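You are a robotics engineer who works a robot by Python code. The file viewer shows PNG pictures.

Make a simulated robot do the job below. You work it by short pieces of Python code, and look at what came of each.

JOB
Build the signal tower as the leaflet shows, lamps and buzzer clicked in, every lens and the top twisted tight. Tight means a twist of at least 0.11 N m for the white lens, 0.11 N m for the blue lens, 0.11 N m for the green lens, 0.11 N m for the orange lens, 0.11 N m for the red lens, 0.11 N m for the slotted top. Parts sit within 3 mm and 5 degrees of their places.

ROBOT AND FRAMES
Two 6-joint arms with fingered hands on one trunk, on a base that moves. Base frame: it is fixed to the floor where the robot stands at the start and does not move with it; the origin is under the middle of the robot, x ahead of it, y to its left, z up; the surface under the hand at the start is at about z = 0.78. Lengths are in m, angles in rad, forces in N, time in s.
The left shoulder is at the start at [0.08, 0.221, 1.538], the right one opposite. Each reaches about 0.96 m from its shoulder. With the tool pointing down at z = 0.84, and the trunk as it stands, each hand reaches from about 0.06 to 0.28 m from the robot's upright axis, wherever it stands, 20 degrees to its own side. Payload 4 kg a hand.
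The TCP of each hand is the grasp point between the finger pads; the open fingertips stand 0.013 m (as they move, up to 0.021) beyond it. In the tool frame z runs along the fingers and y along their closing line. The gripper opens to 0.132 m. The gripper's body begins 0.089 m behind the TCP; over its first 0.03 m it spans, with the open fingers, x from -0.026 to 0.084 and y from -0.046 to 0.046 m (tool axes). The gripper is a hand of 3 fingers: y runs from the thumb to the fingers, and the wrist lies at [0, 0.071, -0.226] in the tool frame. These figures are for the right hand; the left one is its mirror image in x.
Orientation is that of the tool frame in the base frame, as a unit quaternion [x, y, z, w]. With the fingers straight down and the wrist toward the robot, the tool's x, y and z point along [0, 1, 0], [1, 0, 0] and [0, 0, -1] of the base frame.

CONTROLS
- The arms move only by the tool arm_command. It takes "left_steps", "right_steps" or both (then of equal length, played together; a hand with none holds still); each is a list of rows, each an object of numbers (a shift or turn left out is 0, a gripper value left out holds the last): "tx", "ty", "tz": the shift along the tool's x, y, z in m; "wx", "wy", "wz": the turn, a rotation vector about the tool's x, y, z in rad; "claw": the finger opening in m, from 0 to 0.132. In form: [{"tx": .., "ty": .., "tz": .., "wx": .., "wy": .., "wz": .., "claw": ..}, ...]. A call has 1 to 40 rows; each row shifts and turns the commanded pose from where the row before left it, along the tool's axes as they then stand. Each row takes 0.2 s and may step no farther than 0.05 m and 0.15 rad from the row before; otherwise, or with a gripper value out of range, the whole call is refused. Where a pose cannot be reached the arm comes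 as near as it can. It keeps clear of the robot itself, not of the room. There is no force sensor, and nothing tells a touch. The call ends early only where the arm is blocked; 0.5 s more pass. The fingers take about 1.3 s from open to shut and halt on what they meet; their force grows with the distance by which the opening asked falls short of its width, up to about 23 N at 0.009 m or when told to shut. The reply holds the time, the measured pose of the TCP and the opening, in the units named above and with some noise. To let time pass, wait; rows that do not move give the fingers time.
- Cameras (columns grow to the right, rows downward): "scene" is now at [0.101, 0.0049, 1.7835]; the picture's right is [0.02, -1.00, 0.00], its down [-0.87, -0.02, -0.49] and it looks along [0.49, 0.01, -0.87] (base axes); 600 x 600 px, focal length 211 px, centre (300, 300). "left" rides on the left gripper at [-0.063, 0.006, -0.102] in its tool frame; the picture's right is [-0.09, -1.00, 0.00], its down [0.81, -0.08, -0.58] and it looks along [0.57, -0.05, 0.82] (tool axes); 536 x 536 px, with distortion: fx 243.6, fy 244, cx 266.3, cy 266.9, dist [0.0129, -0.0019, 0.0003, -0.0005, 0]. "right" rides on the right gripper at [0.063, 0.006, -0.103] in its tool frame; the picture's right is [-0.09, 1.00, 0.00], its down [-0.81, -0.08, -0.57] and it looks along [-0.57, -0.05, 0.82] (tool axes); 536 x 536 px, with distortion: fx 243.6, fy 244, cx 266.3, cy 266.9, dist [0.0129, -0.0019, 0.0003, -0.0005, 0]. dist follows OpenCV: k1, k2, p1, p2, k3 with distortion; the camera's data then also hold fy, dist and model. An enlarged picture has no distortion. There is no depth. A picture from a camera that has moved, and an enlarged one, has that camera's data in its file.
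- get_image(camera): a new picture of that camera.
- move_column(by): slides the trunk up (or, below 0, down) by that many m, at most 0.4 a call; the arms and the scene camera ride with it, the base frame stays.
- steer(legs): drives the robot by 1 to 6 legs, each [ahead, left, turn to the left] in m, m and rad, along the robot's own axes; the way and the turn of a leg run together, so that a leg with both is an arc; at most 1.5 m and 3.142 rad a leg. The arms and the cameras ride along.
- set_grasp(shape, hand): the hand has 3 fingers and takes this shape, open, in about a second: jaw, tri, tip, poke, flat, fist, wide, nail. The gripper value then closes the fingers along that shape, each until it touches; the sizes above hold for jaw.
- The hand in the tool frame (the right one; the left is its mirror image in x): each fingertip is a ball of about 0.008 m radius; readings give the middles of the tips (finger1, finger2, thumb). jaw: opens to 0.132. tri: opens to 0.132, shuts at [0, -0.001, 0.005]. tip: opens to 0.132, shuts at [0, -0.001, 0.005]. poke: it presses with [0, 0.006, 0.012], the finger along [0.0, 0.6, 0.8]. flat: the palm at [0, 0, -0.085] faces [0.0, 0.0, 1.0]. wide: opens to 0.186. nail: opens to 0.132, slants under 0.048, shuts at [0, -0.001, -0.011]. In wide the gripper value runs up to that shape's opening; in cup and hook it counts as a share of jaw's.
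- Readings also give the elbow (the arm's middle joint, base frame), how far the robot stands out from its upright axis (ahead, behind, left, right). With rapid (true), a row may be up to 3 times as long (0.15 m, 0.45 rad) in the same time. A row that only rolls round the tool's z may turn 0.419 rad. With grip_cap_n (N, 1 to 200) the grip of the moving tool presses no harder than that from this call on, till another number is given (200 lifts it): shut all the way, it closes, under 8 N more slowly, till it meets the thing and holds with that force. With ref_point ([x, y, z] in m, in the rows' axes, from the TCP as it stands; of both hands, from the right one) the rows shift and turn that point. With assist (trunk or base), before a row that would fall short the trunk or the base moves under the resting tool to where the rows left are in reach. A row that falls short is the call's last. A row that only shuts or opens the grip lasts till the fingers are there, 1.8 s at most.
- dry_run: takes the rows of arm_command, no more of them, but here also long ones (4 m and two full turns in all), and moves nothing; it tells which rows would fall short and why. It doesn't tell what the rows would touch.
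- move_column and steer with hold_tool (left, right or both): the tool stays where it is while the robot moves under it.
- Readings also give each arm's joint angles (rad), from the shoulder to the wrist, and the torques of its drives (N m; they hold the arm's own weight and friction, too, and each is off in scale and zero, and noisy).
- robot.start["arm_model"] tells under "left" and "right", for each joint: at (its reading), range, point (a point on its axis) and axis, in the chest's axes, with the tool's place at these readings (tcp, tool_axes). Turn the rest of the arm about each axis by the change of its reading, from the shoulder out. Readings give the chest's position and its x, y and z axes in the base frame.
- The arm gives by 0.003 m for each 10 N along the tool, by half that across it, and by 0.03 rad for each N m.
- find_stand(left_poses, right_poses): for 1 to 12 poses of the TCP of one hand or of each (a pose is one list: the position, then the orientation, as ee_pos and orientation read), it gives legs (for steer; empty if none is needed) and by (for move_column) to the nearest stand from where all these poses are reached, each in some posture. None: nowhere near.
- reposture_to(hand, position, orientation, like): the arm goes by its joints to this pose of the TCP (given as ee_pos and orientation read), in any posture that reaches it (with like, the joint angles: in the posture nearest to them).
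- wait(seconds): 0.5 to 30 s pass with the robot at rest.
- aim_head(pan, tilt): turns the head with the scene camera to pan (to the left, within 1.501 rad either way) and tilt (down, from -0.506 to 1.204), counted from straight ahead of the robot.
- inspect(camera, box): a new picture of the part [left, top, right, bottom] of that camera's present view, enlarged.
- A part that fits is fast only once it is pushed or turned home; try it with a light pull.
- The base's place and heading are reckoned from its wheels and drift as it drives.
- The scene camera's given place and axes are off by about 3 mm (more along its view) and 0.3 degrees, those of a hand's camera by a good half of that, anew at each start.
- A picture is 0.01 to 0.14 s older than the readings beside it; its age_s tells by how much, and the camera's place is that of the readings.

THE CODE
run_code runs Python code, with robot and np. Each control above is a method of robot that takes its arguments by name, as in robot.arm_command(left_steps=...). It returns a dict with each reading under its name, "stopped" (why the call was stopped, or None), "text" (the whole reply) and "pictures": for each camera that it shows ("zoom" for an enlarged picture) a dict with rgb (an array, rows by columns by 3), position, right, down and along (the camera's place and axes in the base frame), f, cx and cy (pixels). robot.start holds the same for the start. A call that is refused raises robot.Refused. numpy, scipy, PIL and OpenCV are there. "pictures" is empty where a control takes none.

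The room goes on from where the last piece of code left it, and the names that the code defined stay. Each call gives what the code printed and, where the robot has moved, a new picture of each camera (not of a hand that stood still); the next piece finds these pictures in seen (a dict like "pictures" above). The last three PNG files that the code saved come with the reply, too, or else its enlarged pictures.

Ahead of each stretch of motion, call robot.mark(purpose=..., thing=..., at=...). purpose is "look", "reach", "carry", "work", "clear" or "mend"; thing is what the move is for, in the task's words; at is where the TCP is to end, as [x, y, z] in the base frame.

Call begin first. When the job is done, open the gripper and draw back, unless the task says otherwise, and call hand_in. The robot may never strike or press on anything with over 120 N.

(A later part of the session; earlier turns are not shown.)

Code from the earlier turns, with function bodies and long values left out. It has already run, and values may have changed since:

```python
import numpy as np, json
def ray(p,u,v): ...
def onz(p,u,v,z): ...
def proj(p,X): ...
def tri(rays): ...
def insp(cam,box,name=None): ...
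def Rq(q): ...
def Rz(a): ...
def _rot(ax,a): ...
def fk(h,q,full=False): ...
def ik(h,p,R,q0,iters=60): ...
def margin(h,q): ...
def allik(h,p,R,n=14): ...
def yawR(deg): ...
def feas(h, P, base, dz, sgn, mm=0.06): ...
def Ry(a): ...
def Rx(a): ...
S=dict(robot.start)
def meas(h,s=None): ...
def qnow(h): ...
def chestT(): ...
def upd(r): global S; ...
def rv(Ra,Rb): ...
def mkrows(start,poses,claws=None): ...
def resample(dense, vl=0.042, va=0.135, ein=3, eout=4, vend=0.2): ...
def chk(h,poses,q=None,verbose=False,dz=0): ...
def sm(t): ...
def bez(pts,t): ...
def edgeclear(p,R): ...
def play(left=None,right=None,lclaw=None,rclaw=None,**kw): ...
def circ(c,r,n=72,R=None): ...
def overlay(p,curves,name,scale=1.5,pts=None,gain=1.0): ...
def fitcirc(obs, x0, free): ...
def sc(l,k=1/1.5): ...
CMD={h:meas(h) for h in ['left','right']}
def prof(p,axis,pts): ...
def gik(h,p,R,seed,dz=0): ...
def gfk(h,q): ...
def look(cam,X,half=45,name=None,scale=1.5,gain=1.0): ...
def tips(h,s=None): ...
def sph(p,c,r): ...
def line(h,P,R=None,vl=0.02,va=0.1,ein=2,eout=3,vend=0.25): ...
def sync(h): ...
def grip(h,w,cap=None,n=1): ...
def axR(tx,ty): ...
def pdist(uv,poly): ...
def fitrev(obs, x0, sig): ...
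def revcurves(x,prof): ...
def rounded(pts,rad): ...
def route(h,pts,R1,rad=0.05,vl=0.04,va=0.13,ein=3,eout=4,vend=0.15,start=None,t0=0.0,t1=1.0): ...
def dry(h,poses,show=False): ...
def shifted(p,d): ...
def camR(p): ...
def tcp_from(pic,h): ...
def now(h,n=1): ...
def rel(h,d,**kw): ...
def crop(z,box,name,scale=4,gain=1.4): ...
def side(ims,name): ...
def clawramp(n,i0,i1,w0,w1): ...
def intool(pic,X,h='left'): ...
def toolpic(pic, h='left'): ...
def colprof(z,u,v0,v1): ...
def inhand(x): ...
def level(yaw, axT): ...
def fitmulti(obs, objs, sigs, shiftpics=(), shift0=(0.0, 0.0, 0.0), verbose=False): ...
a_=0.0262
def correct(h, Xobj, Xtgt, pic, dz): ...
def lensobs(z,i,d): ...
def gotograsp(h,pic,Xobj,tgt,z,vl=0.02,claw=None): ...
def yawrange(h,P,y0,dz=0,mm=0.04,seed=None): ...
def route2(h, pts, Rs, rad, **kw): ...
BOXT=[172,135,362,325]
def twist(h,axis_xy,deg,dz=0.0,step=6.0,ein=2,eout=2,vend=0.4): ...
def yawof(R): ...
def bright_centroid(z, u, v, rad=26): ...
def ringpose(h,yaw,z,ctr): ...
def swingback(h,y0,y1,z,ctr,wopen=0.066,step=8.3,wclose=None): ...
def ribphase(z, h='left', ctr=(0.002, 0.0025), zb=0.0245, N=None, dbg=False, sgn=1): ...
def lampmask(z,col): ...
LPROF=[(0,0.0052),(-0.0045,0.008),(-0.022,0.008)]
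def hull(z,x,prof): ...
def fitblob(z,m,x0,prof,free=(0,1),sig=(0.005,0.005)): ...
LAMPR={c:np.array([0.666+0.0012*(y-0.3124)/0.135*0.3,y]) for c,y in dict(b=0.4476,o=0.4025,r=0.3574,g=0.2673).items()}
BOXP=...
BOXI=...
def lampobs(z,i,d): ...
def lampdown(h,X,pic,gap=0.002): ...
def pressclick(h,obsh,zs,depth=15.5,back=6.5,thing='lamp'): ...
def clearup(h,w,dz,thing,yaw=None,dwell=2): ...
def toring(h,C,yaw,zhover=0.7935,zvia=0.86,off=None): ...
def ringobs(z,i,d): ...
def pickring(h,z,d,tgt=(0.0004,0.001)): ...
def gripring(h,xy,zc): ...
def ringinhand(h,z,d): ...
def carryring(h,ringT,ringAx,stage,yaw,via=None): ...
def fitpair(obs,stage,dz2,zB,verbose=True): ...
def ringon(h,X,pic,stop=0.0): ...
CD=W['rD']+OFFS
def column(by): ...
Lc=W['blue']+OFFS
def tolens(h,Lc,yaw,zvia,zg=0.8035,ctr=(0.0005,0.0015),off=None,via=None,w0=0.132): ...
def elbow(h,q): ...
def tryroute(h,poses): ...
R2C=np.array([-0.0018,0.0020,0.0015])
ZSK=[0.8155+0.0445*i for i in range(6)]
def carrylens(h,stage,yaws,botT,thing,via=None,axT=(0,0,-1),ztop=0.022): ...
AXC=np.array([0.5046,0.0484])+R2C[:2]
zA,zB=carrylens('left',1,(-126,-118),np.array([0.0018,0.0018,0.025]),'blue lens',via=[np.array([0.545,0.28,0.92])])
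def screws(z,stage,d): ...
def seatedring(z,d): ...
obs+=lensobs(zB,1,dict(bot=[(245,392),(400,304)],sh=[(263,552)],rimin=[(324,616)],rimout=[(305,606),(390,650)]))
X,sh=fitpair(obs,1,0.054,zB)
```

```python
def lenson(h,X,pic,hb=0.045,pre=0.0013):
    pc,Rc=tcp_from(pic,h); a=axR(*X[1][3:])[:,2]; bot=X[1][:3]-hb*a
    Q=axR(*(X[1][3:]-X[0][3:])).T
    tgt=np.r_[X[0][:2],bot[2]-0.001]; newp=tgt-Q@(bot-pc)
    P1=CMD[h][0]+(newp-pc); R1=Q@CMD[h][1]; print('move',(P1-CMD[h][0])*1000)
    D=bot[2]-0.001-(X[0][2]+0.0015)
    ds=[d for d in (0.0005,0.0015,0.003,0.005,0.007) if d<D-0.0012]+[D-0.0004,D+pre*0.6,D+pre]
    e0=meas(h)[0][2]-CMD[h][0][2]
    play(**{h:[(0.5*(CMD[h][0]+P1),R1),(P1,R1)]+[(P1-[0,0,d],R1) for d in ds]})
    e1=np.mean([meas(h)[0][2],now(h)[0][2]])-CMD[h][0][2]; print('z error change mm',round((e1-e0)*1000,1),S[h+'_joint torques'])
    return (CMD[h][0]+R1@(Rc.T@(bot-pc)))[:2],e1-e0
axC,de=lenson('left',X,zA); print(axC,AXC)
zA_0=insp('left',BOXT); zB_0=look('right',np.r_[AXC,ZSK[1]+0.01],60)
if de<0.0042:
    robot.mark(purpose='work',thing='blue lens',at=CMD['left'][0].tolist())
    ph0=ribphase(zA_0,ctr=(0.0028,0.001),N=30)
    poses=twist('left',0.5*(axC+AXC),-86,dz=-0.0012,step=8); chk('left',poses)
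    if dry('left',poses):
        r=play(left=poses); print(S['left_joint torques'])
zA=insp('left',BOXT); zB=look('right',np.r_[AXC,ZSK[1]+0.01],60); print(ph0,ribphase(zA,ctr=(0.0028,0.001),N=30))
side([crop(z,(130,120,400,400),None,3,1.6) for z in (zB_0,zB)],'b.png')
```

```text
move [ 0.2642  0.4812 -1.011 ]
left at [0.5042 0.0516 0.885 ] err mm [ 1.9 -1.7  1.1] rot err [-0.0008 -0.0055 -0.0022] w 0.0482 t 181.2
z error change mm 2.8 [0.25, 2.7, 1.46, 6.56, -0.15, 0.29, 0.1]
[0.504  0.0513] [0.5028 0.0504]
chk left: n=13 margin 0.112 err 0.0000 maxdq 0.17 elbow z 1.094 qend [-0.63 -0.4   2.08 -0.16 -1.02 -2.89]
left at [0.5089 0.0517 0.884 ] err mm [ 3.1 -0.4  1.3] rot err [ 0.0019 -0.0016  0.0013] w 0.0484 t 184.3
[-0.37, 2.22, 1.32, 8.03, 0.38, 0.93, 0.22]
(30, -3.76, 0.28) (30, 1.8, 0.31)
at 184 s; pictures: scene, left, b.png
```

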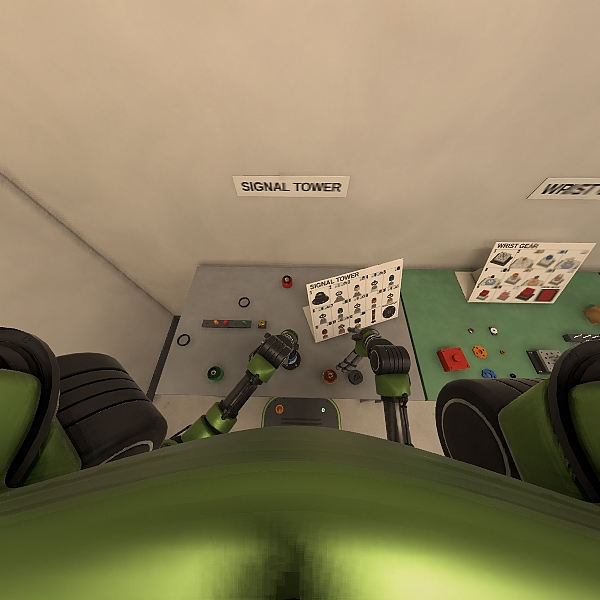

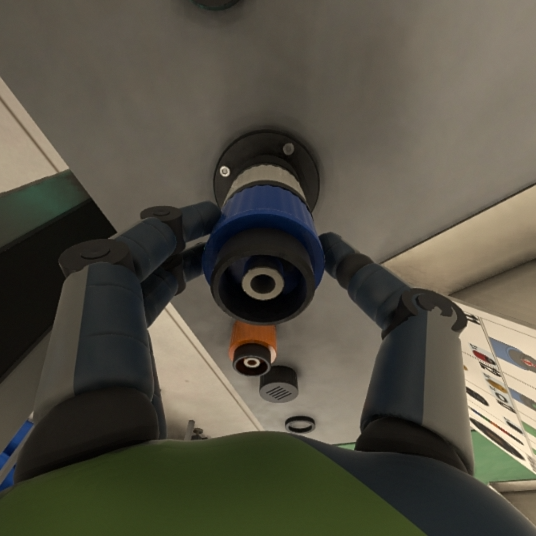

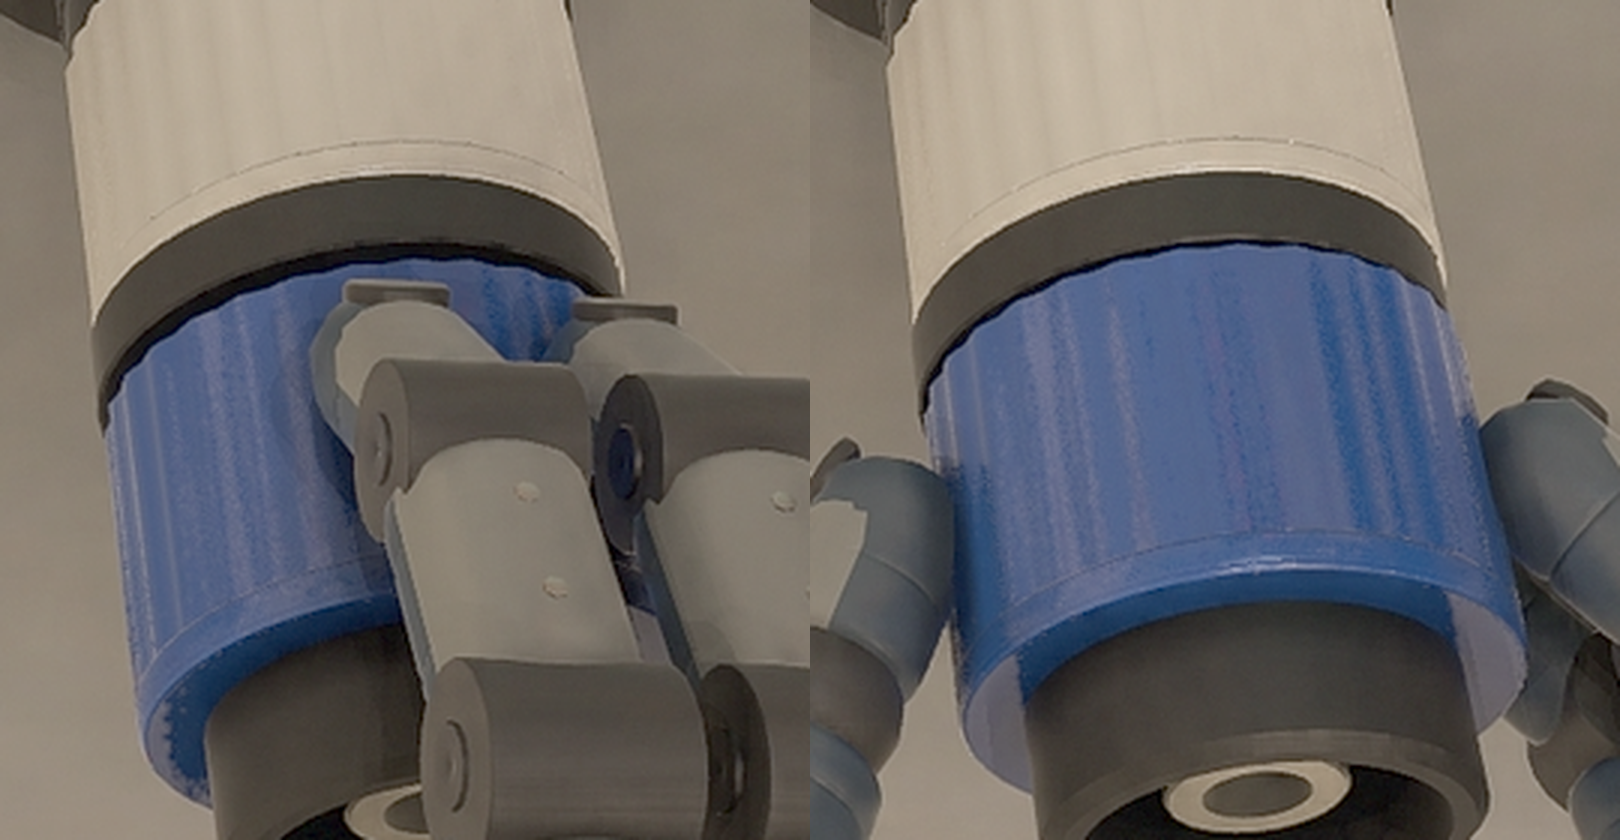

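```python
def ribph(z,wts,h='left',ctr=(0.0025,0.0015),zb=0.0245,sgn=1):
    q=dict(z); a=np.asarray(z['rgb']).astype(float); q['rgb']=(a@np.array(wts,float))[...,None]
    return ribphase(q,h,ctr,zb,30,sgn=sgn)
for w in [(1,1,1),(-1,0,1),(0,0,1)]: print([ribph(z,w) for z in (zA_0,zA)])
side([crop(z,(100,90,436,270),None,2,1.6) for z in (zA_0,zA)],'a.png')
```

```text
[(30, -4.43, 0.49), (30, 4.35, 0.03)]
[(30, 1.37, 0.21), (30, 1.71, 0.21)]
[(30, -4.42, 0.48), (30, -0.4, 0.25)]
at 184 s; pictures: a.png
```

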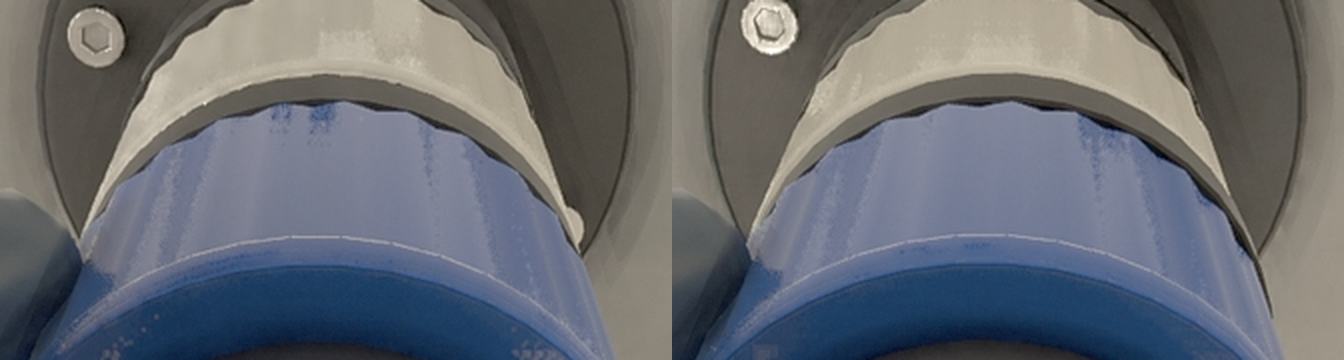

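```python
def finish(h,y0,y1,z,wts,first,ctr=(0.002,0.0015),cap=10,ymin=-205,ax=None,zb=0.0245,sgn=1):
    poses=swingback(h,y0,y1,z,ctr); chk(h,poses)
    if not dry(h,poses): return
    cl=[0.065]+[None]*(len(poses)-1)
    play(**{h:poses,h[0]+'claw':cl}); grip(h,0.0,cap=cap)
    return turnon(h,y1,first,wts,ctr,ymin,zb,sgn)
def turnon(h,y,first,wts,ctr,ymin,zb=0.0245,sgn=1):
    box=BOXT if h=='left' else BOXTR; axx=AXC if h=='left' else AXR
    ph0=ribph(insp(h,box),wts,h,ctr,zb,sgn); print('phase',ph0,S[h+'_joint torques']); ph0=ph0[1]; step=first
    while y-step>=ymin:
        play(**{h:twist(h,axx,-step,dz=-step*0.000014,step=7 if step>10 else 4,ein=2 if step>10 else 1,eout=2 if step>10 else 1,vend=0.5 if step>10 else 1)}); y-=step
        ph=ribph(insp(h,box),wts,h,ctr,zb,sgn); sl=(ph[1]-ph0+2)%12-2; ph0=ph[1]
        print('yaw',y,'slip mod 12',round(sl,2),'amp',ph[2],S[h+'_joint torques'])
        if step<10 and sl>step-2.2: print('TIGHT'); return y
        step=7
    print('RANGE END'); return y
y=finish('left',-204,-138,CMD['left'][0][2]+0.002,(-1,0,1),38)
zB=look('right',np.r_[AXC,ZSK[1]+0.01],60); crop(zB,(130,120,400,400),'b.png',3,1.6)
```

```text
chk left: n=12 margin 0.114 err 0.0001 maxdq 0.19 elbow z 1.096 qend [-0.83 -0.25  1.98 -0.7  -1.68 -1.67]
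left at [0.5041 0.051  0.8845] err mm [ 1.5 -1.9 -0.2] rot err [-0.0061 -0.0039  0.0017] w 0.064 t 187.3
left grip w 0.0487 tips [[-0.0124, 0.0311, 0.0053], [0.0114, 0.0319, 0.0041], [0.0001, -0.0331, 0.0045]] at [0.5039 0.0513 0.8841] err [ 1.3 -1.6 -0.6] t 188.9
phase (30, -4.06, 0.2) [0.47, 2.98, 1.19, 7.58, -0.17, 0.43, 0.12]
left at [0.5065 0.0523 0.8825] err mm [ 2.3 -0.2 -1.6] rot err [ 0.0001 -0.0028  0.0023] w 0.0487 t 190.8
yaw -176 slip mod 12 0.08 amp 0.2 [-0.11, 1.98, 1.51, 9.18, 0.16, 0.9, 0.27]
left at [0.5069 0.0522 0.8826] err mm [ 2.5 -0.1 -1.4] rot err [ 0.0042 -0.0015  0.0015] w 0.0487 t 191.7
yaw -183 slip mod 12 0.02 amp 0.21 [-0.23, 2.27, 1.14, 10.52, 0.17, 1.15, 0.32]
left at [0.507  0.0513 0.8844] err mm [ 2.4 -0.8  0.5] rot err [-0.0002 -0.0028  0.006 ] w 0.0487 t 192.6
yaw -190 slip mod 12 -0.01 amp 0.2 [-0.34, 2.0, 1.33, 9.06, 0.36, 0.89, 0.34]
left at [0.5072 0.0511 0.8843] err mm [ 2.4 -0.8  0.4] rot err [ 0.002  -0.006   0.0029] w 0.0487 t 193.6
yaw -197 slip mod 12 0.01 amp 0.2 [-0.22, 0.99, 1.6, 9.46, 0.52, 1.0, 0.41]
left at [0.5075 0.0508 0.8842] err mm [ 2.5 -0.8  0.4] rot err [ 0.0016 -0.0061  0.0013] w 0.0488 t 194.7
yaw -204 slip mod 12 0.41 amp 0.21 [-0.12, 1.43, 1.47, 10.15, 0.66, 0.91, 0.37]
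RANGE END
at 195 s; pictures: scene, b.png
```

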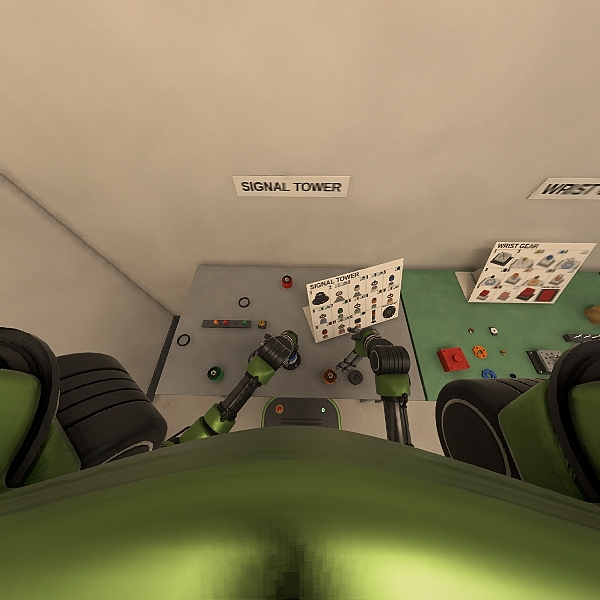

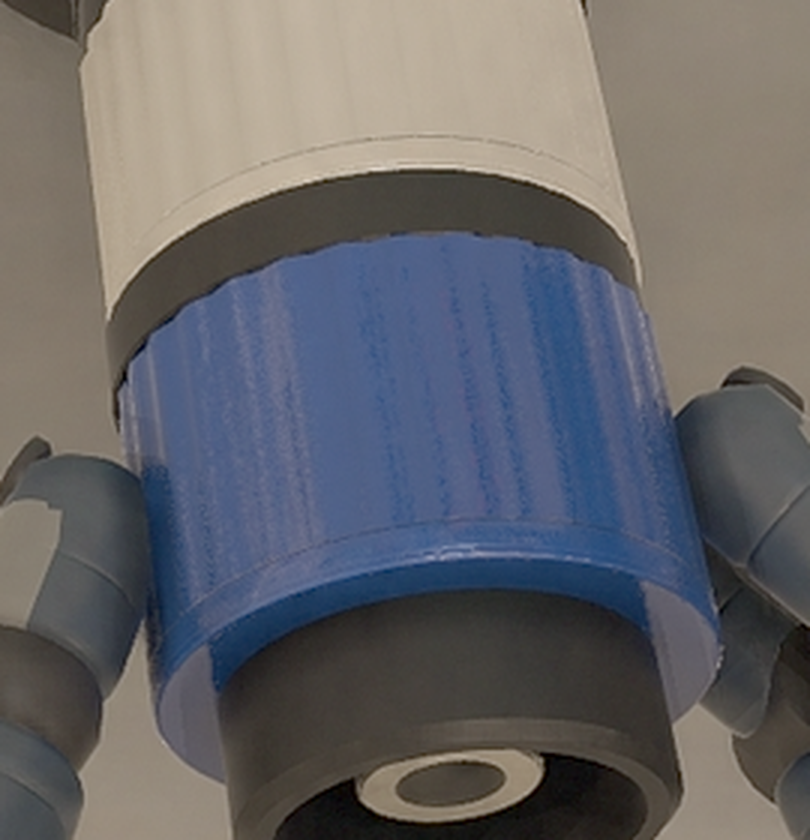

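```python
y=finish('left',-204,-178,CMD['left'][0][2]+0.001,(-1,0,1),12)
zB=look('right',np.r_[AXC,ZSK[1]+0.01],60); crop(zB,(130,120,400,400),'b.png',2,1.6)
```

```text
chk left: n=7 margin 0.133 err 0.0001 maxdq 0.17 elbow z 1.107 qend [-0.76 -0.37  2.06 -0.51 -1.21 -2.28]
left at [0.5047 0.051  0.8845] err mm [ 0.5 -1.5 -0.3] rot err [-0.0013 -0.0043 -0.001 ] w 0.0644 t 197.5
left grip w 0.0492 tips [[-0.0116, 0.0308, 0.0049], [0.012, 0.0321, 0.0054], [0.0001, -0.0342, 0.004]] at [0.5049 0.0511 0.8841] err [ 0.7 -1.4 -0.7] t 198.9
phase (30, -5.08, 0.21) [0.69, 1.95, 1.22, 9.22, -0.19, 0.47, -0.09]
left at [0.5068 0.0507 0.8847] err mm [ 2.2 -1.4  0.1] rot err [ 0.0036 -0.0074  0.0132] w 0.0491 t 200.1
yaw -190 slip mod 12 5.29 amp 0.2 [-0.08, 1.28, 1.34, 8.98, 0.33, 1.05, -0.05]
left at [0.5061 0.0496 0.8835] err mm [ 1.3 -2.3 -1. ] rot err [ 0.0024 -0.0032  0.0073] w 0.0476 t 201.0
yaw -197 slip mod 12 7.63 amp 0.21 [0.91, 1.42, 1.57, 9.31, -0.44, 0.89, -0.51]
TIGHT
at 201 s; pictures: scene, left, b.png
```

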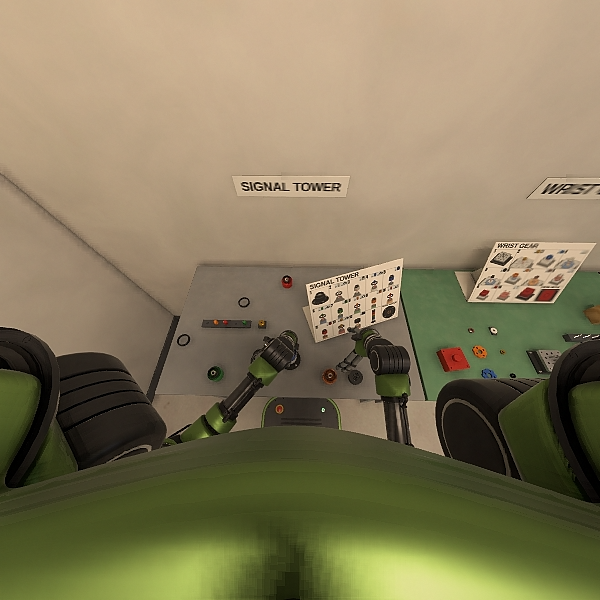

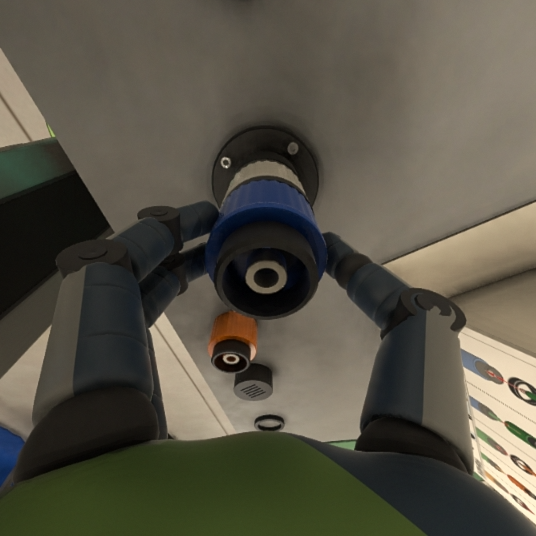

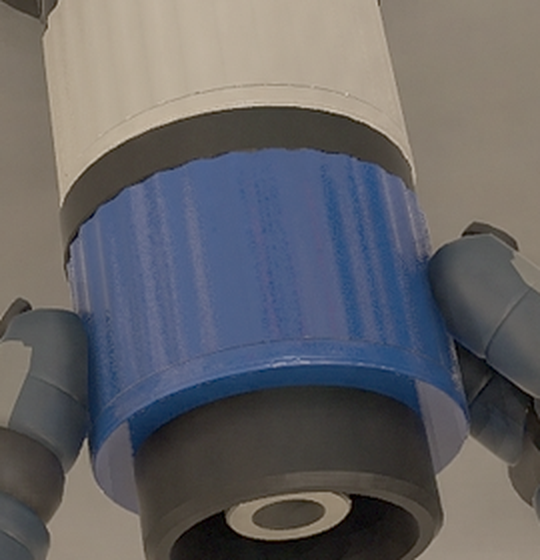

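```python
def tolamp(col,yaw,stage,w0=0.066,xy=None,thing='lamp',zg=0.8155):
    xy=LAMPR[col] if xy is None else xy
    Rg=yawR(yaw); Pg=np.r_[xy+R2C[:2],zg]-Rg@[0.0005,0.0046,0]
    robot.mark(purpose='reach',thing=thing,at=Pg.tolist())
    p0=CMD['left'][0]; zt=max(p0[2]+0.001,ZSK[stage]+0.055)
    poses=route('left',[np.r_[p0[:2],zt],np.r_[Pg[:2],max(0.885,zt-0.07)],Pg],Rg,rad=[0.022,0.04],eout=5,vend=0.12)
    chk('left',poses)
    if dry('left',poses):
        play(left=poses,lclaw=clawramp(len(poses),6,9,w0,0.036))
        z=insp('left',BOXP); pc=tcp_from(z,'left')[0]
        xl,e=fitblob(z,lampmask(z,col),np.r_[xy,0.8117,0,0],LPROF); v=intool(z,xl[:3]); print(xl,e,'in tool',v)
        overlay(z,revcurves(xl,LPROF),'a.png',scale=1,gain=1.3); return v
robot.mark(purpose='clear',thing='blue lens',at=(CMD['left'][0]+[0,0,0.06]).tolist())
r=grip('left',0.066)
v=tolamp('g',-145,2,thing='green lamp')
```

```text
left grip w 0.066 tips [[-0.0124, 0.0401, 0.0061], [0.0123, 0.0403, 0.0054], [-0.0004, -0.0423, 0.0036]] at [0.5063 0.0496 0.8838] err [ 1.5 -2.3 -0.7] t 202.2
chk left: n=14 margin 0.250 err 0.0000 maxdq 0.13 elbow z 1.091 qend [ 0.04 -0.07  1.6  -0.43 -0.97 -2.43]
left at [0.6698 0.2715 0.8145] err mm [ 2.2 -0.8 -1. ] rot err [-0.0018 -0.0035 -0.0022] w 0.0341 t 205.4
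[0.6666 0.2688 0.8117 0.     0.    ] 11.72 in tool [0.0014 0.0045 0.0032]
at 205 s; pictures: scene, left, a.png
```

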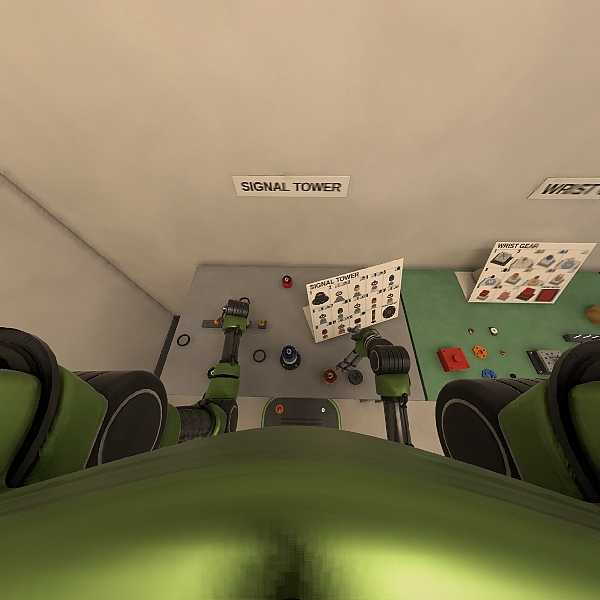

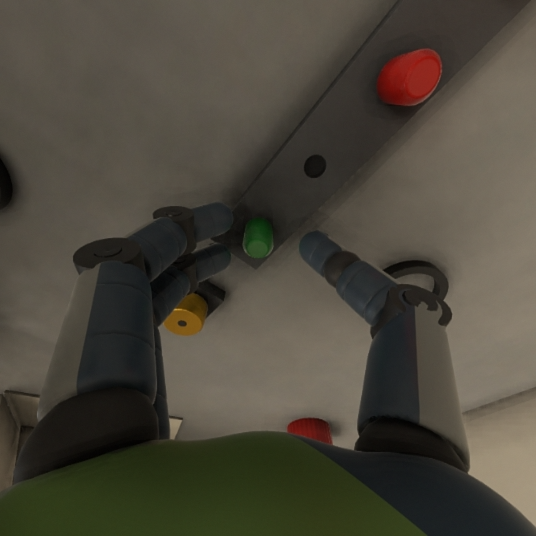

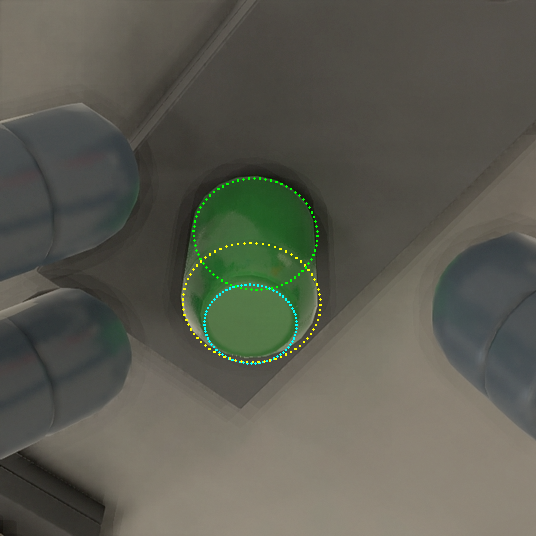

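```python
def carrylamp(stage,yaw,thing,shift,tipT=np.array([0.0006,0.0030,0.0315]),tilt=-0.06,cap=12,hover=0.019):
    p0,R0=CMD['left']; P=p0+R0@np.array(shift)
    play(left=[(P,R0)]*6,lclaw=[0.0],grip_cap_n=cap); print(S['left_fingertips'])
    Rins=yawR(yaw)@Rx(tilt); zs=ZSK[stage]
    Pa=np.r_[AXC,zs+hover]-Rins@tipT
    robot.mark(purpose='carry',thing=thing,at=(Pa-[0,0,0.028]).tolist())
    p0=CMD['left'][0]
    up=line('left',p0+[0,0,0.014],vl=0.008,ein=3,eout=1,vend=1)
    poses=up+route('left',[np.r_[p0[:2],Pa[2]+0.008],np.r_[Pa[:2],Pa[2]+0.012],Pa],Rins,rad=[0.08,0.03],start=up[-1],ein=2)
    chk('left',poses)
    if S['left_width']>0.004 and dry('left',poses):
        play(left=poses)
        zA=insp('left',BOXI); overlay(zA,[],'a.png',gain=1.4)
        zB=look('right',np.r_[AXC,zs+0.02],45,'b.png',gain=1.5); return zA,zB
zA,zB=carrylamp(2,-152,'green lamp',[0.0004,0,0.0013])
```

```text
left at [0.6701 0.2705 0.8143] err mm [ 2.3 -1.5  0.1] rot err [-0.0036 -0.0026 -0.0022] w 0.0055 t 207.2
[[-0.0124, 0.0083, 0.0049], [0.012, 0.0121, 0.0061], [0.0001, -0.0104, 0.0028]]
chk left: n=16 margin 0.304 err 0.0001 maxdq 0.12 elbow z 1.091 qend [-0.77 -0.25  2.2  -0.61 -1.69 -2.04]
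left at [0.5091 0.0529 0.9526] err mm [ 2.3 -0.3 -2.2] rot err [-0.0047 -0.0029  0.0001] w 0.0056 t 211.0
at 211 s; pictures: scene, left, a.png, b.png
```

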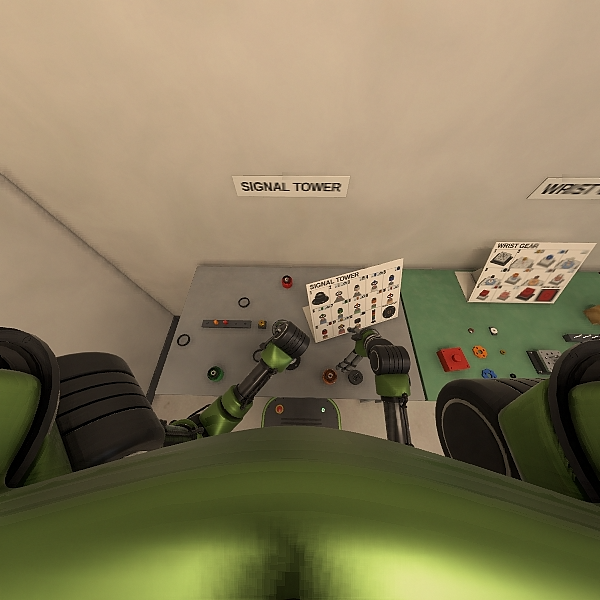

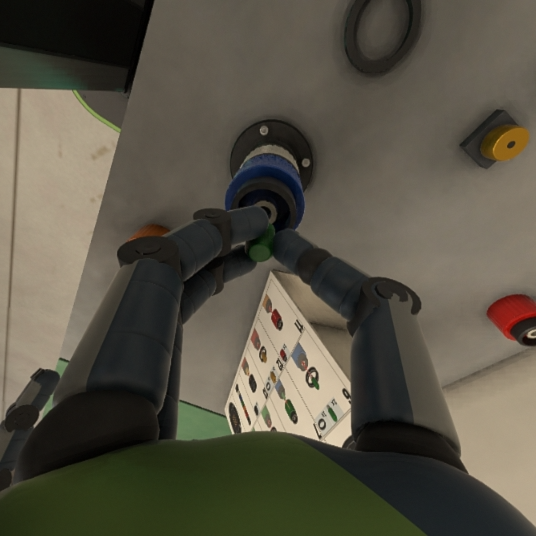

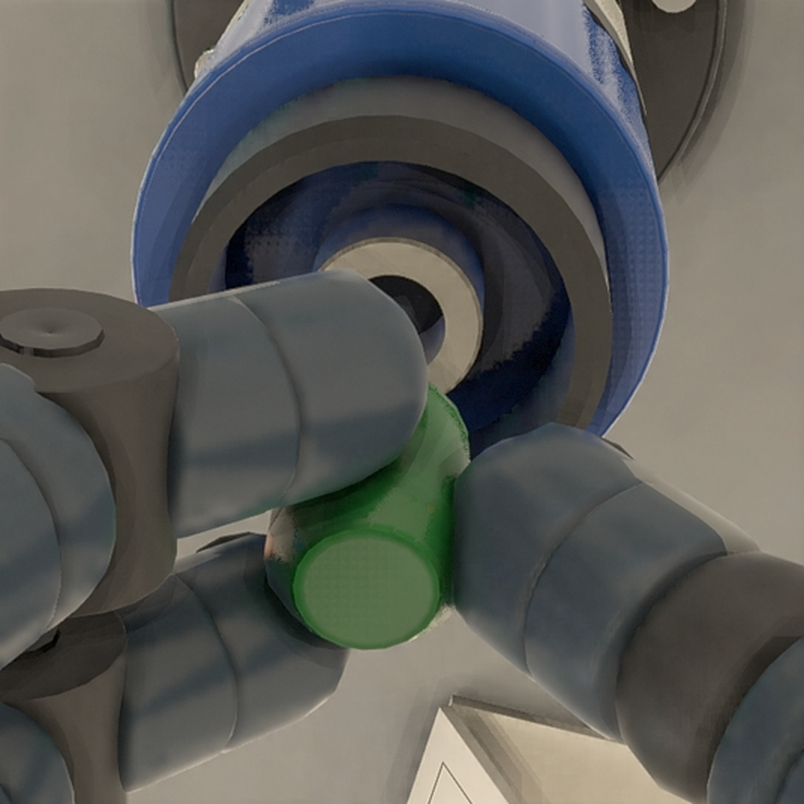

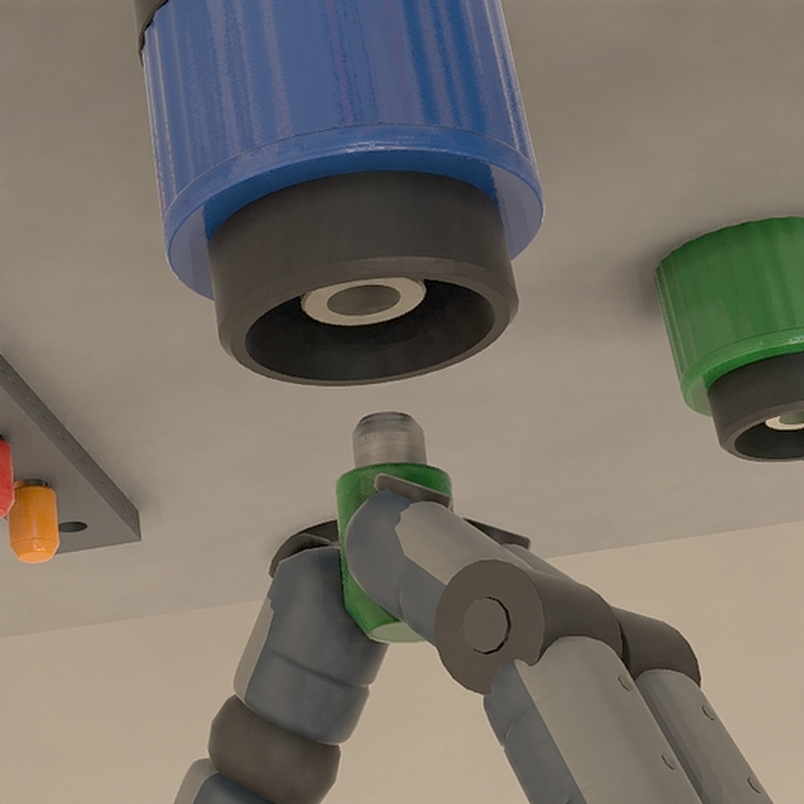

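```python
obs=lensobs(zA,0,dict(hole=[(393,274),(446,325),(430,287)],sock=[(393,238),(483,325),(325,268)],rimin=[(395,161),(575,330),(232,240)],neckb=[(400,75)],sh=[(132,270),(667,275)]))
obs+=lensobs(zB,0,dict(hole=[(327,304),(401,296),(364,285),(364,315)],rimin=[(246,344),(495,318),(370,278),(372,381)],rimout=[(218,332),(519,305)],neckb=[(375,171)],sh=[(166,250),(544,205)]))
obs+=lampobs(zA,1,dict(top=[(295,590),(439,588),(367,528),(367,648)],cyl=[(266,550),(272,512)],bot=[(430,386),(455,410),(469,445)]))
obs+=lampobs(zB,1,dict(bot=[(336,485),(453,483),(395,464)],stem=[(352,436),(424,433)],tip=[(386,421)],cyl=[(344,603)],top=[(368,633),(395,642)]))
X,sh=fitpair(obs,2,0.05,zB)
print('tip - socket',(X[1][:3]-0.0305*axR(*X[1][3:])[:,2]-X[0][:3])*1000)
r=lampdown('left',X,zA)
zA=insp('left',BOXI); overlay(zA,[],'a.png',scale=1,gain=1.5)
zB=look('right',np.r_[AXC,ZSK[2]+0.005],45); crop(zB,(130,170,410,400),'b.png',3,1.5)
```

```text
(0, 0, 0.0053) [0.1 0.2 1.4]
(0, 0, 0.009) [-0.5  0.  -1.7]
(0, 0.005, 0.018) [-0.5 -0.  -0.6]
(0, -0.009, 0.0217) [0.8]
(0, -0.0098, 0.028) [ 0.4 -1.7]
(0, 0, 0.0053) [-0.   0.8 -0.4  0.3]
(0, 0.005, 0.018) [-0.9  0.4  0.2  1.6]
(0, 0.0038, 0.0217) [ 0.4 -0.1]
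(0, -0.009, 0.0217) [3.1]
(0, -0.0098, 0.028) [-0.  -0.1]
(1, 0, 0.0052) [2.1 1.4 1.4 0.7]
(1, -0.0045, 0.008) [-0.6  3.1]
(1, -0.022, 0.008) [-1.5 -0.1  2. ]
(1, -0.022, 0.008) [ 0.2  3.3 -3. ]
(1, -0.0285, 0.005) [-0.   0.2]
(1, -0.0305, 0) [ 0.2 -0.4]
(1, -0.0045, 0.008) [1.9]
(1, 0, 0.0052) [ 2.9 -2.5]
rms 1.41 shift [-0.0012 -0.0042 -0.0036]
[[ 0.5048  0.049   0.9032  0.0012 -0.0017]
 [ 0.5063  0.0494  0.9526  0.0599  0.0172]] offset mm [ 1.4816  0.4631 49.3661]
tip - socket [-0.343  -0.0607 18.9252]
move [ -1.5978  -0.4964 -16.6732]
left at [0.5067 0.0509 0.9378] err mm [ 1.5 -1.8 -0.3] rot err [-0.0024 -0.0037  0.0003] w 0.0055 t 212.3
at 212 s; pictures: scene, left, a.png, b.png
```

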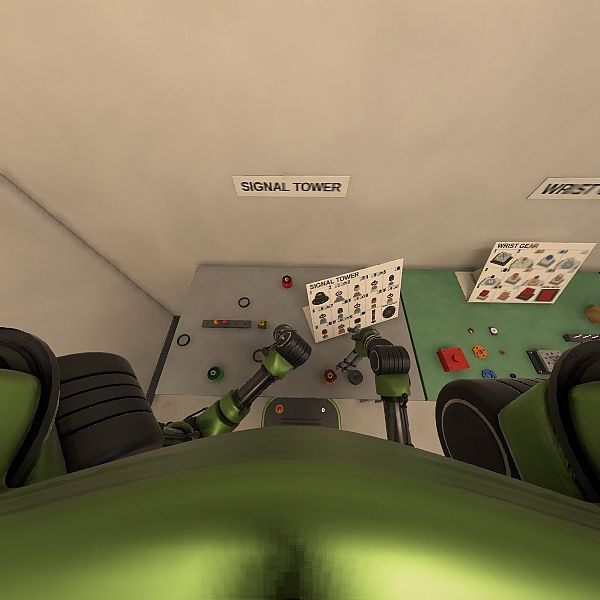

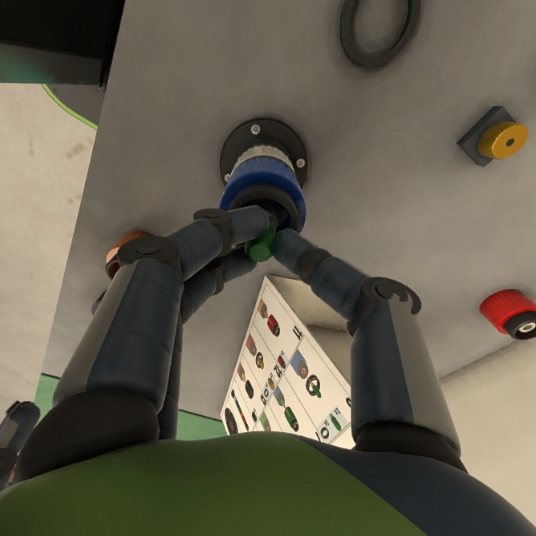

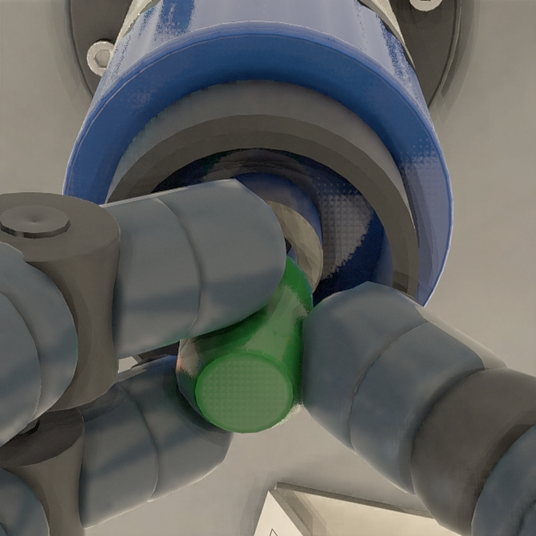

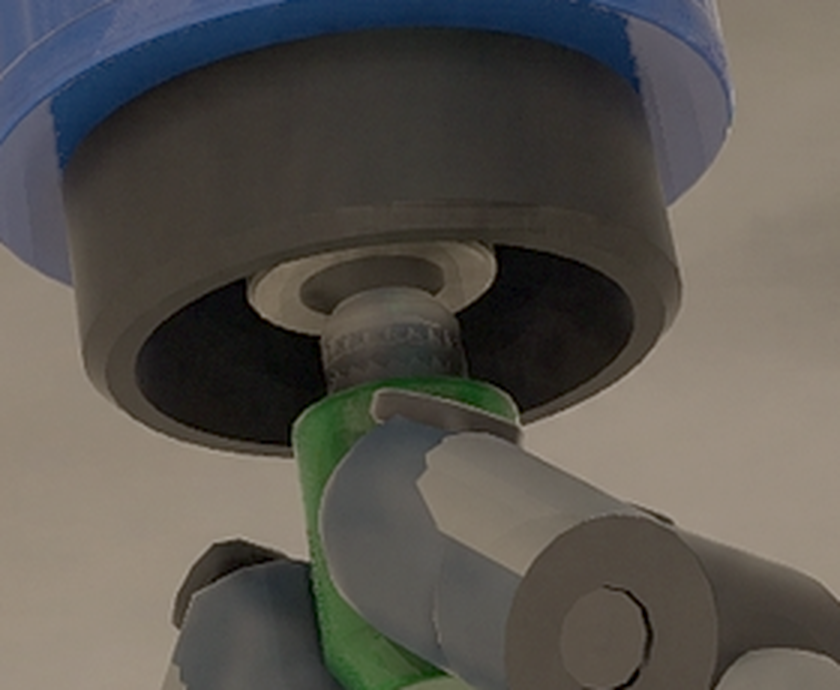

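```python
def pressclick(h,obsh,zs,depth=15.5,back=6.5,thing='lamp',dxy=(0,0)):
    robot.mark(purpose='work',thing=thing,at=(CMD[h][0]+[0,0,-depth/1000]).tolist())
    p0,R0=CMD[h]; p0=p0+np.array([dxy[0],dxy[1],0])/1000
    ds=[0.3,1.2,3,5.5,8,10,12,13.5,14.7,15.5,15.5]; ds=[d*depth/15.5 for d in ds]
    play(**{h:[(p0-[0,0,d/1000],R0) for d in ds]}); print('press',S[h+'_joint torques'],S[h+'_fingertips'])
    p=robot.get_image(camera=obsh)['pictures'][obsh]; u,v=np.round(proj(p,np.r_[AXC,zs+0.008])[0]); box=[u-45,v-45,u+45,v+45]
    z1=insp(obsh,box); a1=insp(h,BOXI)
    rel(h,[0,0,back],vl=0.003); print('pull',S[h+'_joint torques'])
    z2=insp(obsh,box); a2=insp(h,BOXI)
    side([crop(z,(130,150,410,420),None,3,1.6) for z in (z1,z2)],'b.png')
    side([crop(z,(100,100,436,440),None,1,1.6) for z in (a1,a2)],'a.png')
pressclick('left','right',ZSK[2],thing='green lamp',dxy=(0.6,0))
```

```text
left at [0.5067 0.0514 0.9252] err mm [ 0.9 -1.3  2.6] rot err [-0.0017 -0.0065  0.0003] w 0.0043 t 214.6
press [-0.48, 1.39, 1.41, 4.58, 0.66, 0.5, 0.32] [[-0.012, 0.0072, 0.0051], [0.012, 0.0111, 0.004], [-0.0004, -0.0127, 0.0043]]
left at [0.5068 0.0506 0.9276] err mm [ 1.  -2.1 -1.5] rot err [-0.0024 -0.0037  0.0003] w 0.0041 t 216.0
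pull [-0.67, 4.01, 1.76, 9.69, -0.07, 0.4, 0.14]
at 216 s; pictures: scene, left, b.png, a.png
```

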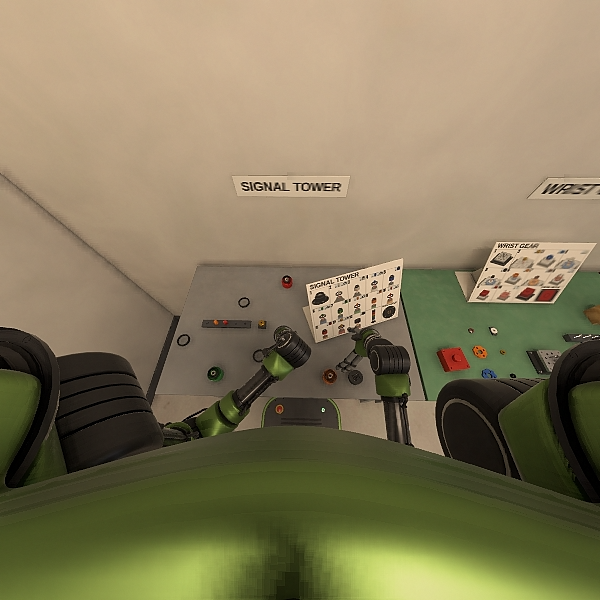

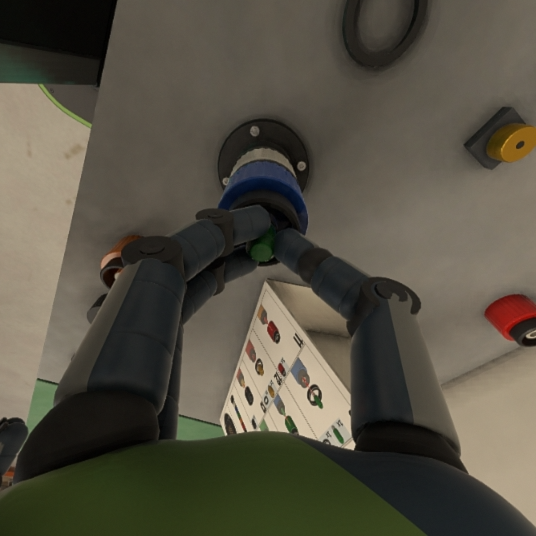

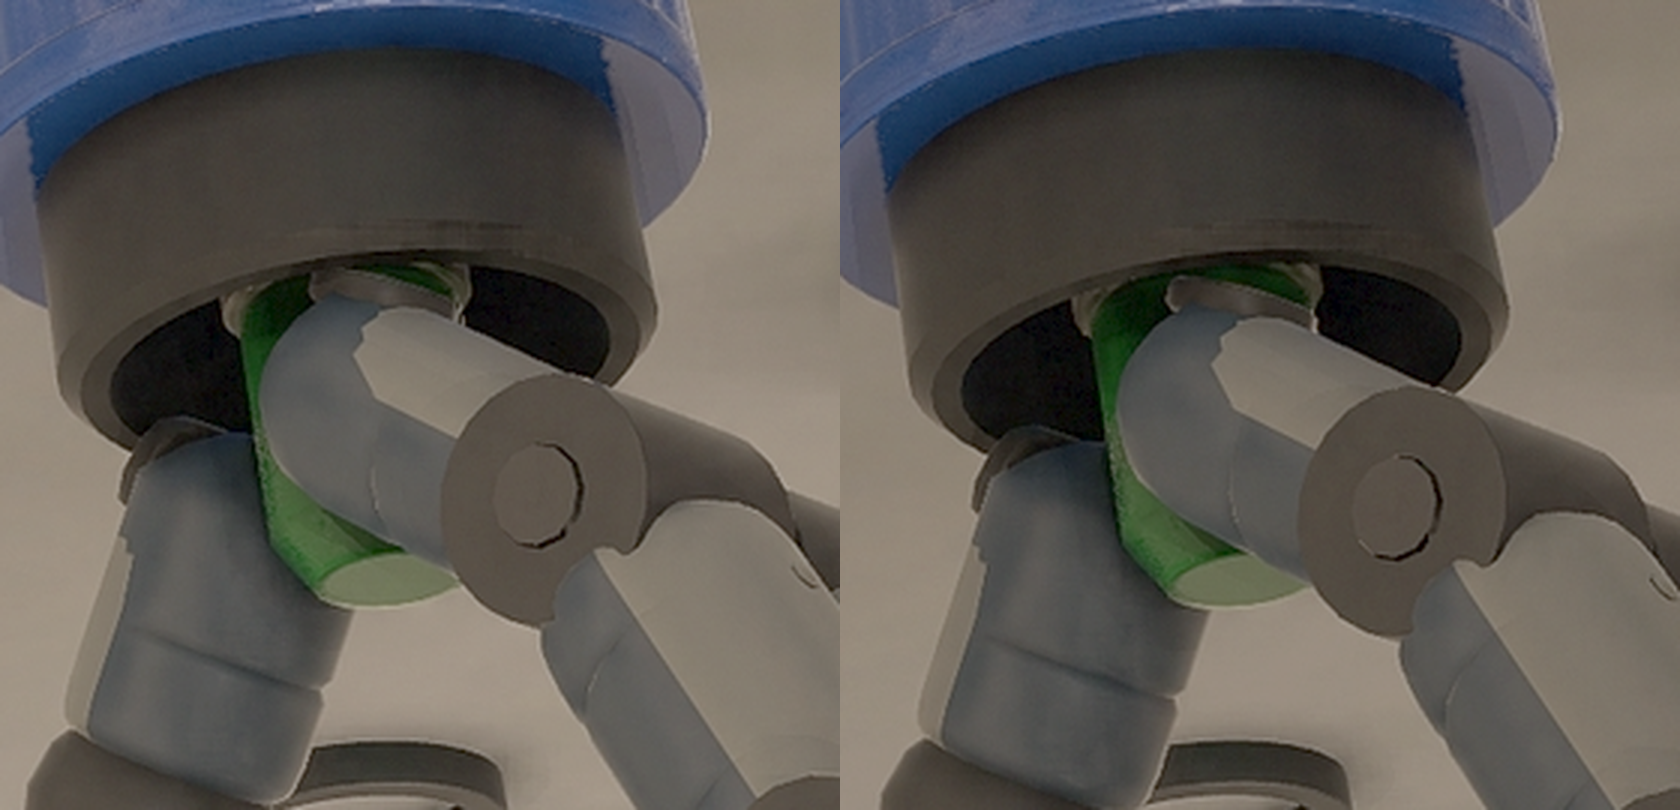

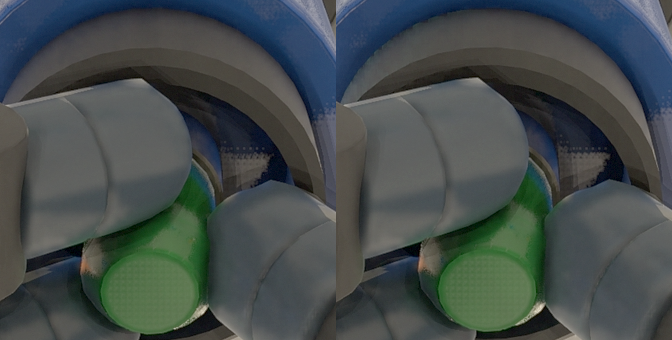

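```python
STAGE=2
r=clearup('left',0.028,0.035,'green lamp',yaw=-150)
r=upd(robot.set_grasp(shape='nail',hand='left'))
zB=look('right',np.r_[AXC,ZSK[2]+0.008],45); overlay(zB,[],'b.png',scale=1,gain=1.5)
zA=toring('left',CD,-148,zhover=0.7945,zvia=0.90)
overlay(zA,[],'a.png',gain=1.3)
```

```text
left at [0.5085 0.052  0.9644] err mm [ 2.7 -0.7  0.3] rot err [-0.003  -0.0052  0.0017] w 0.0282 t 218.7
chk left: n=16 margin 0.315 err 0.0001 maxdq 0.15 elbow z 1.091 qend [ 0.1   0.29  1.1  -0.4  -0.8  -2.49]
left at [0.7878 0.2949 0.7936] err mm [ 3.9 -1.4 -0.9] rot err [-0.0032  0.0003 -0.0027] w 0.052 t 223.3
[[-0.0127, 0.0338, -0.007], [0.0119, 0.0341, -0.0083], [-0.0002, -0.0347, -0.0094]]
at 223 s; pictures: scene, left, b.png, a.png
```

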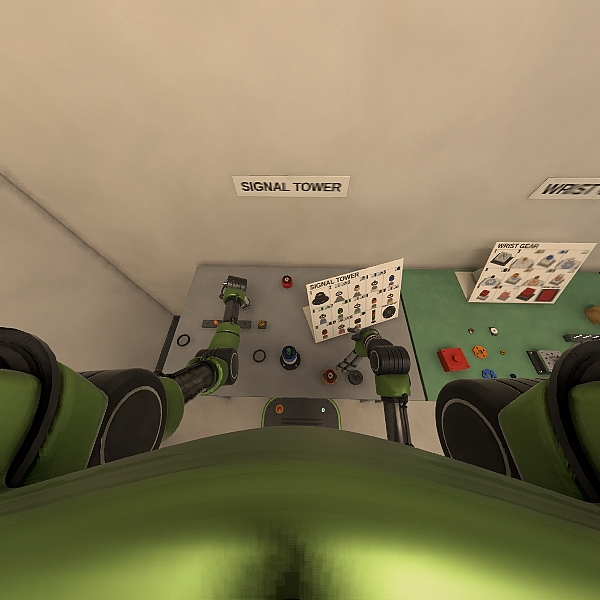

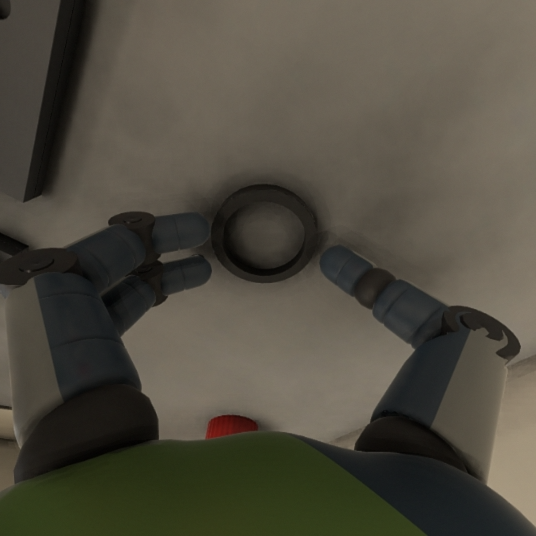

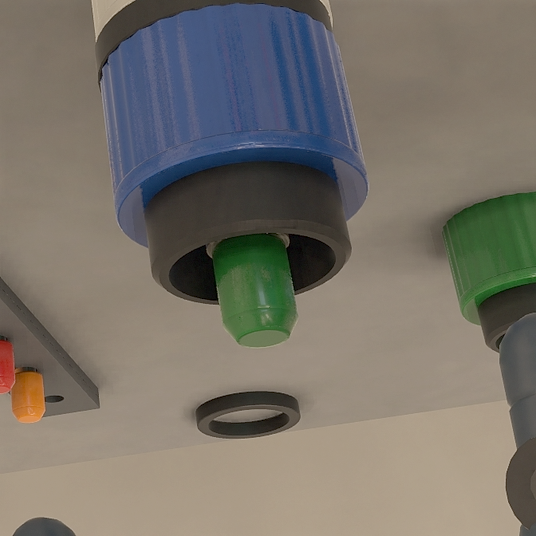

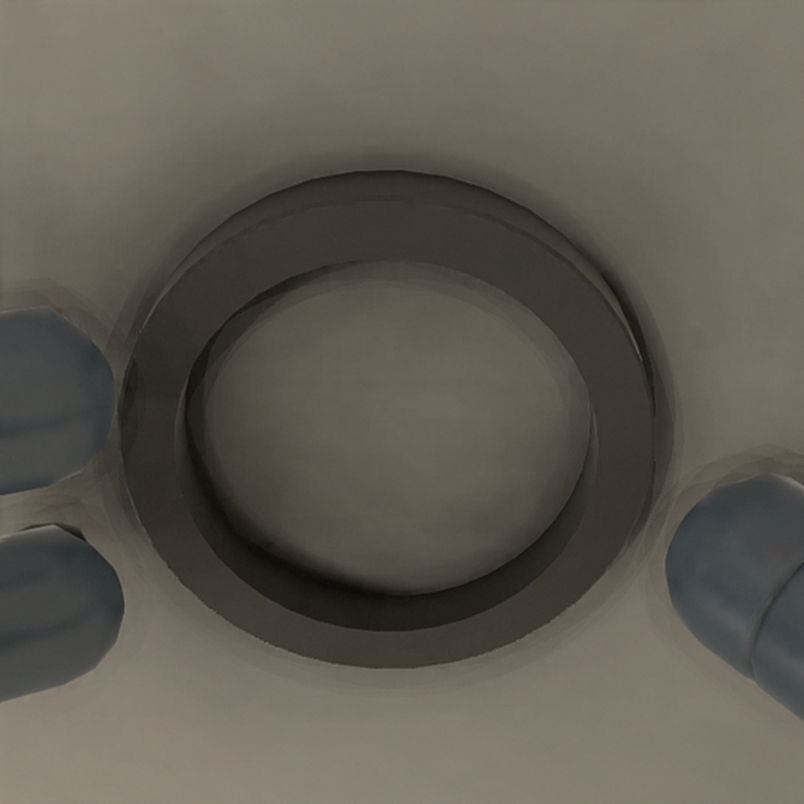

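```python
xy,zc=pickring('left',zA,dict(it=[(175,440),(599,440),(388,260),(388,631)],ot=[(118,440),(656,440),(388,668)],ob=[(388,170)]))
print(xy,zc,CMD['left'])
import inspect as _i
```

```text
rms 0.69 shift [0. 0. 0.]
[ 0.7853  0.2939  0.7842  0.0003 -0.0004] in tool [0.0004 0.0017 0.0106]
shift [ -0.79    -0.4826 -13.5636] contact z 0.7809364209709568
[0.7831 0.2958] 0.7809364209709568 (array([0.7839, 0.2963, 0.7945]), array([[ 0.5299, -0.848 , -0.0127],
       [-0.848 , -0.5299, -0.0079],
       [ 0.    ,  0.015 , -0.9999]]))
at 223 s; pictures: none, as the robot has not moved
```

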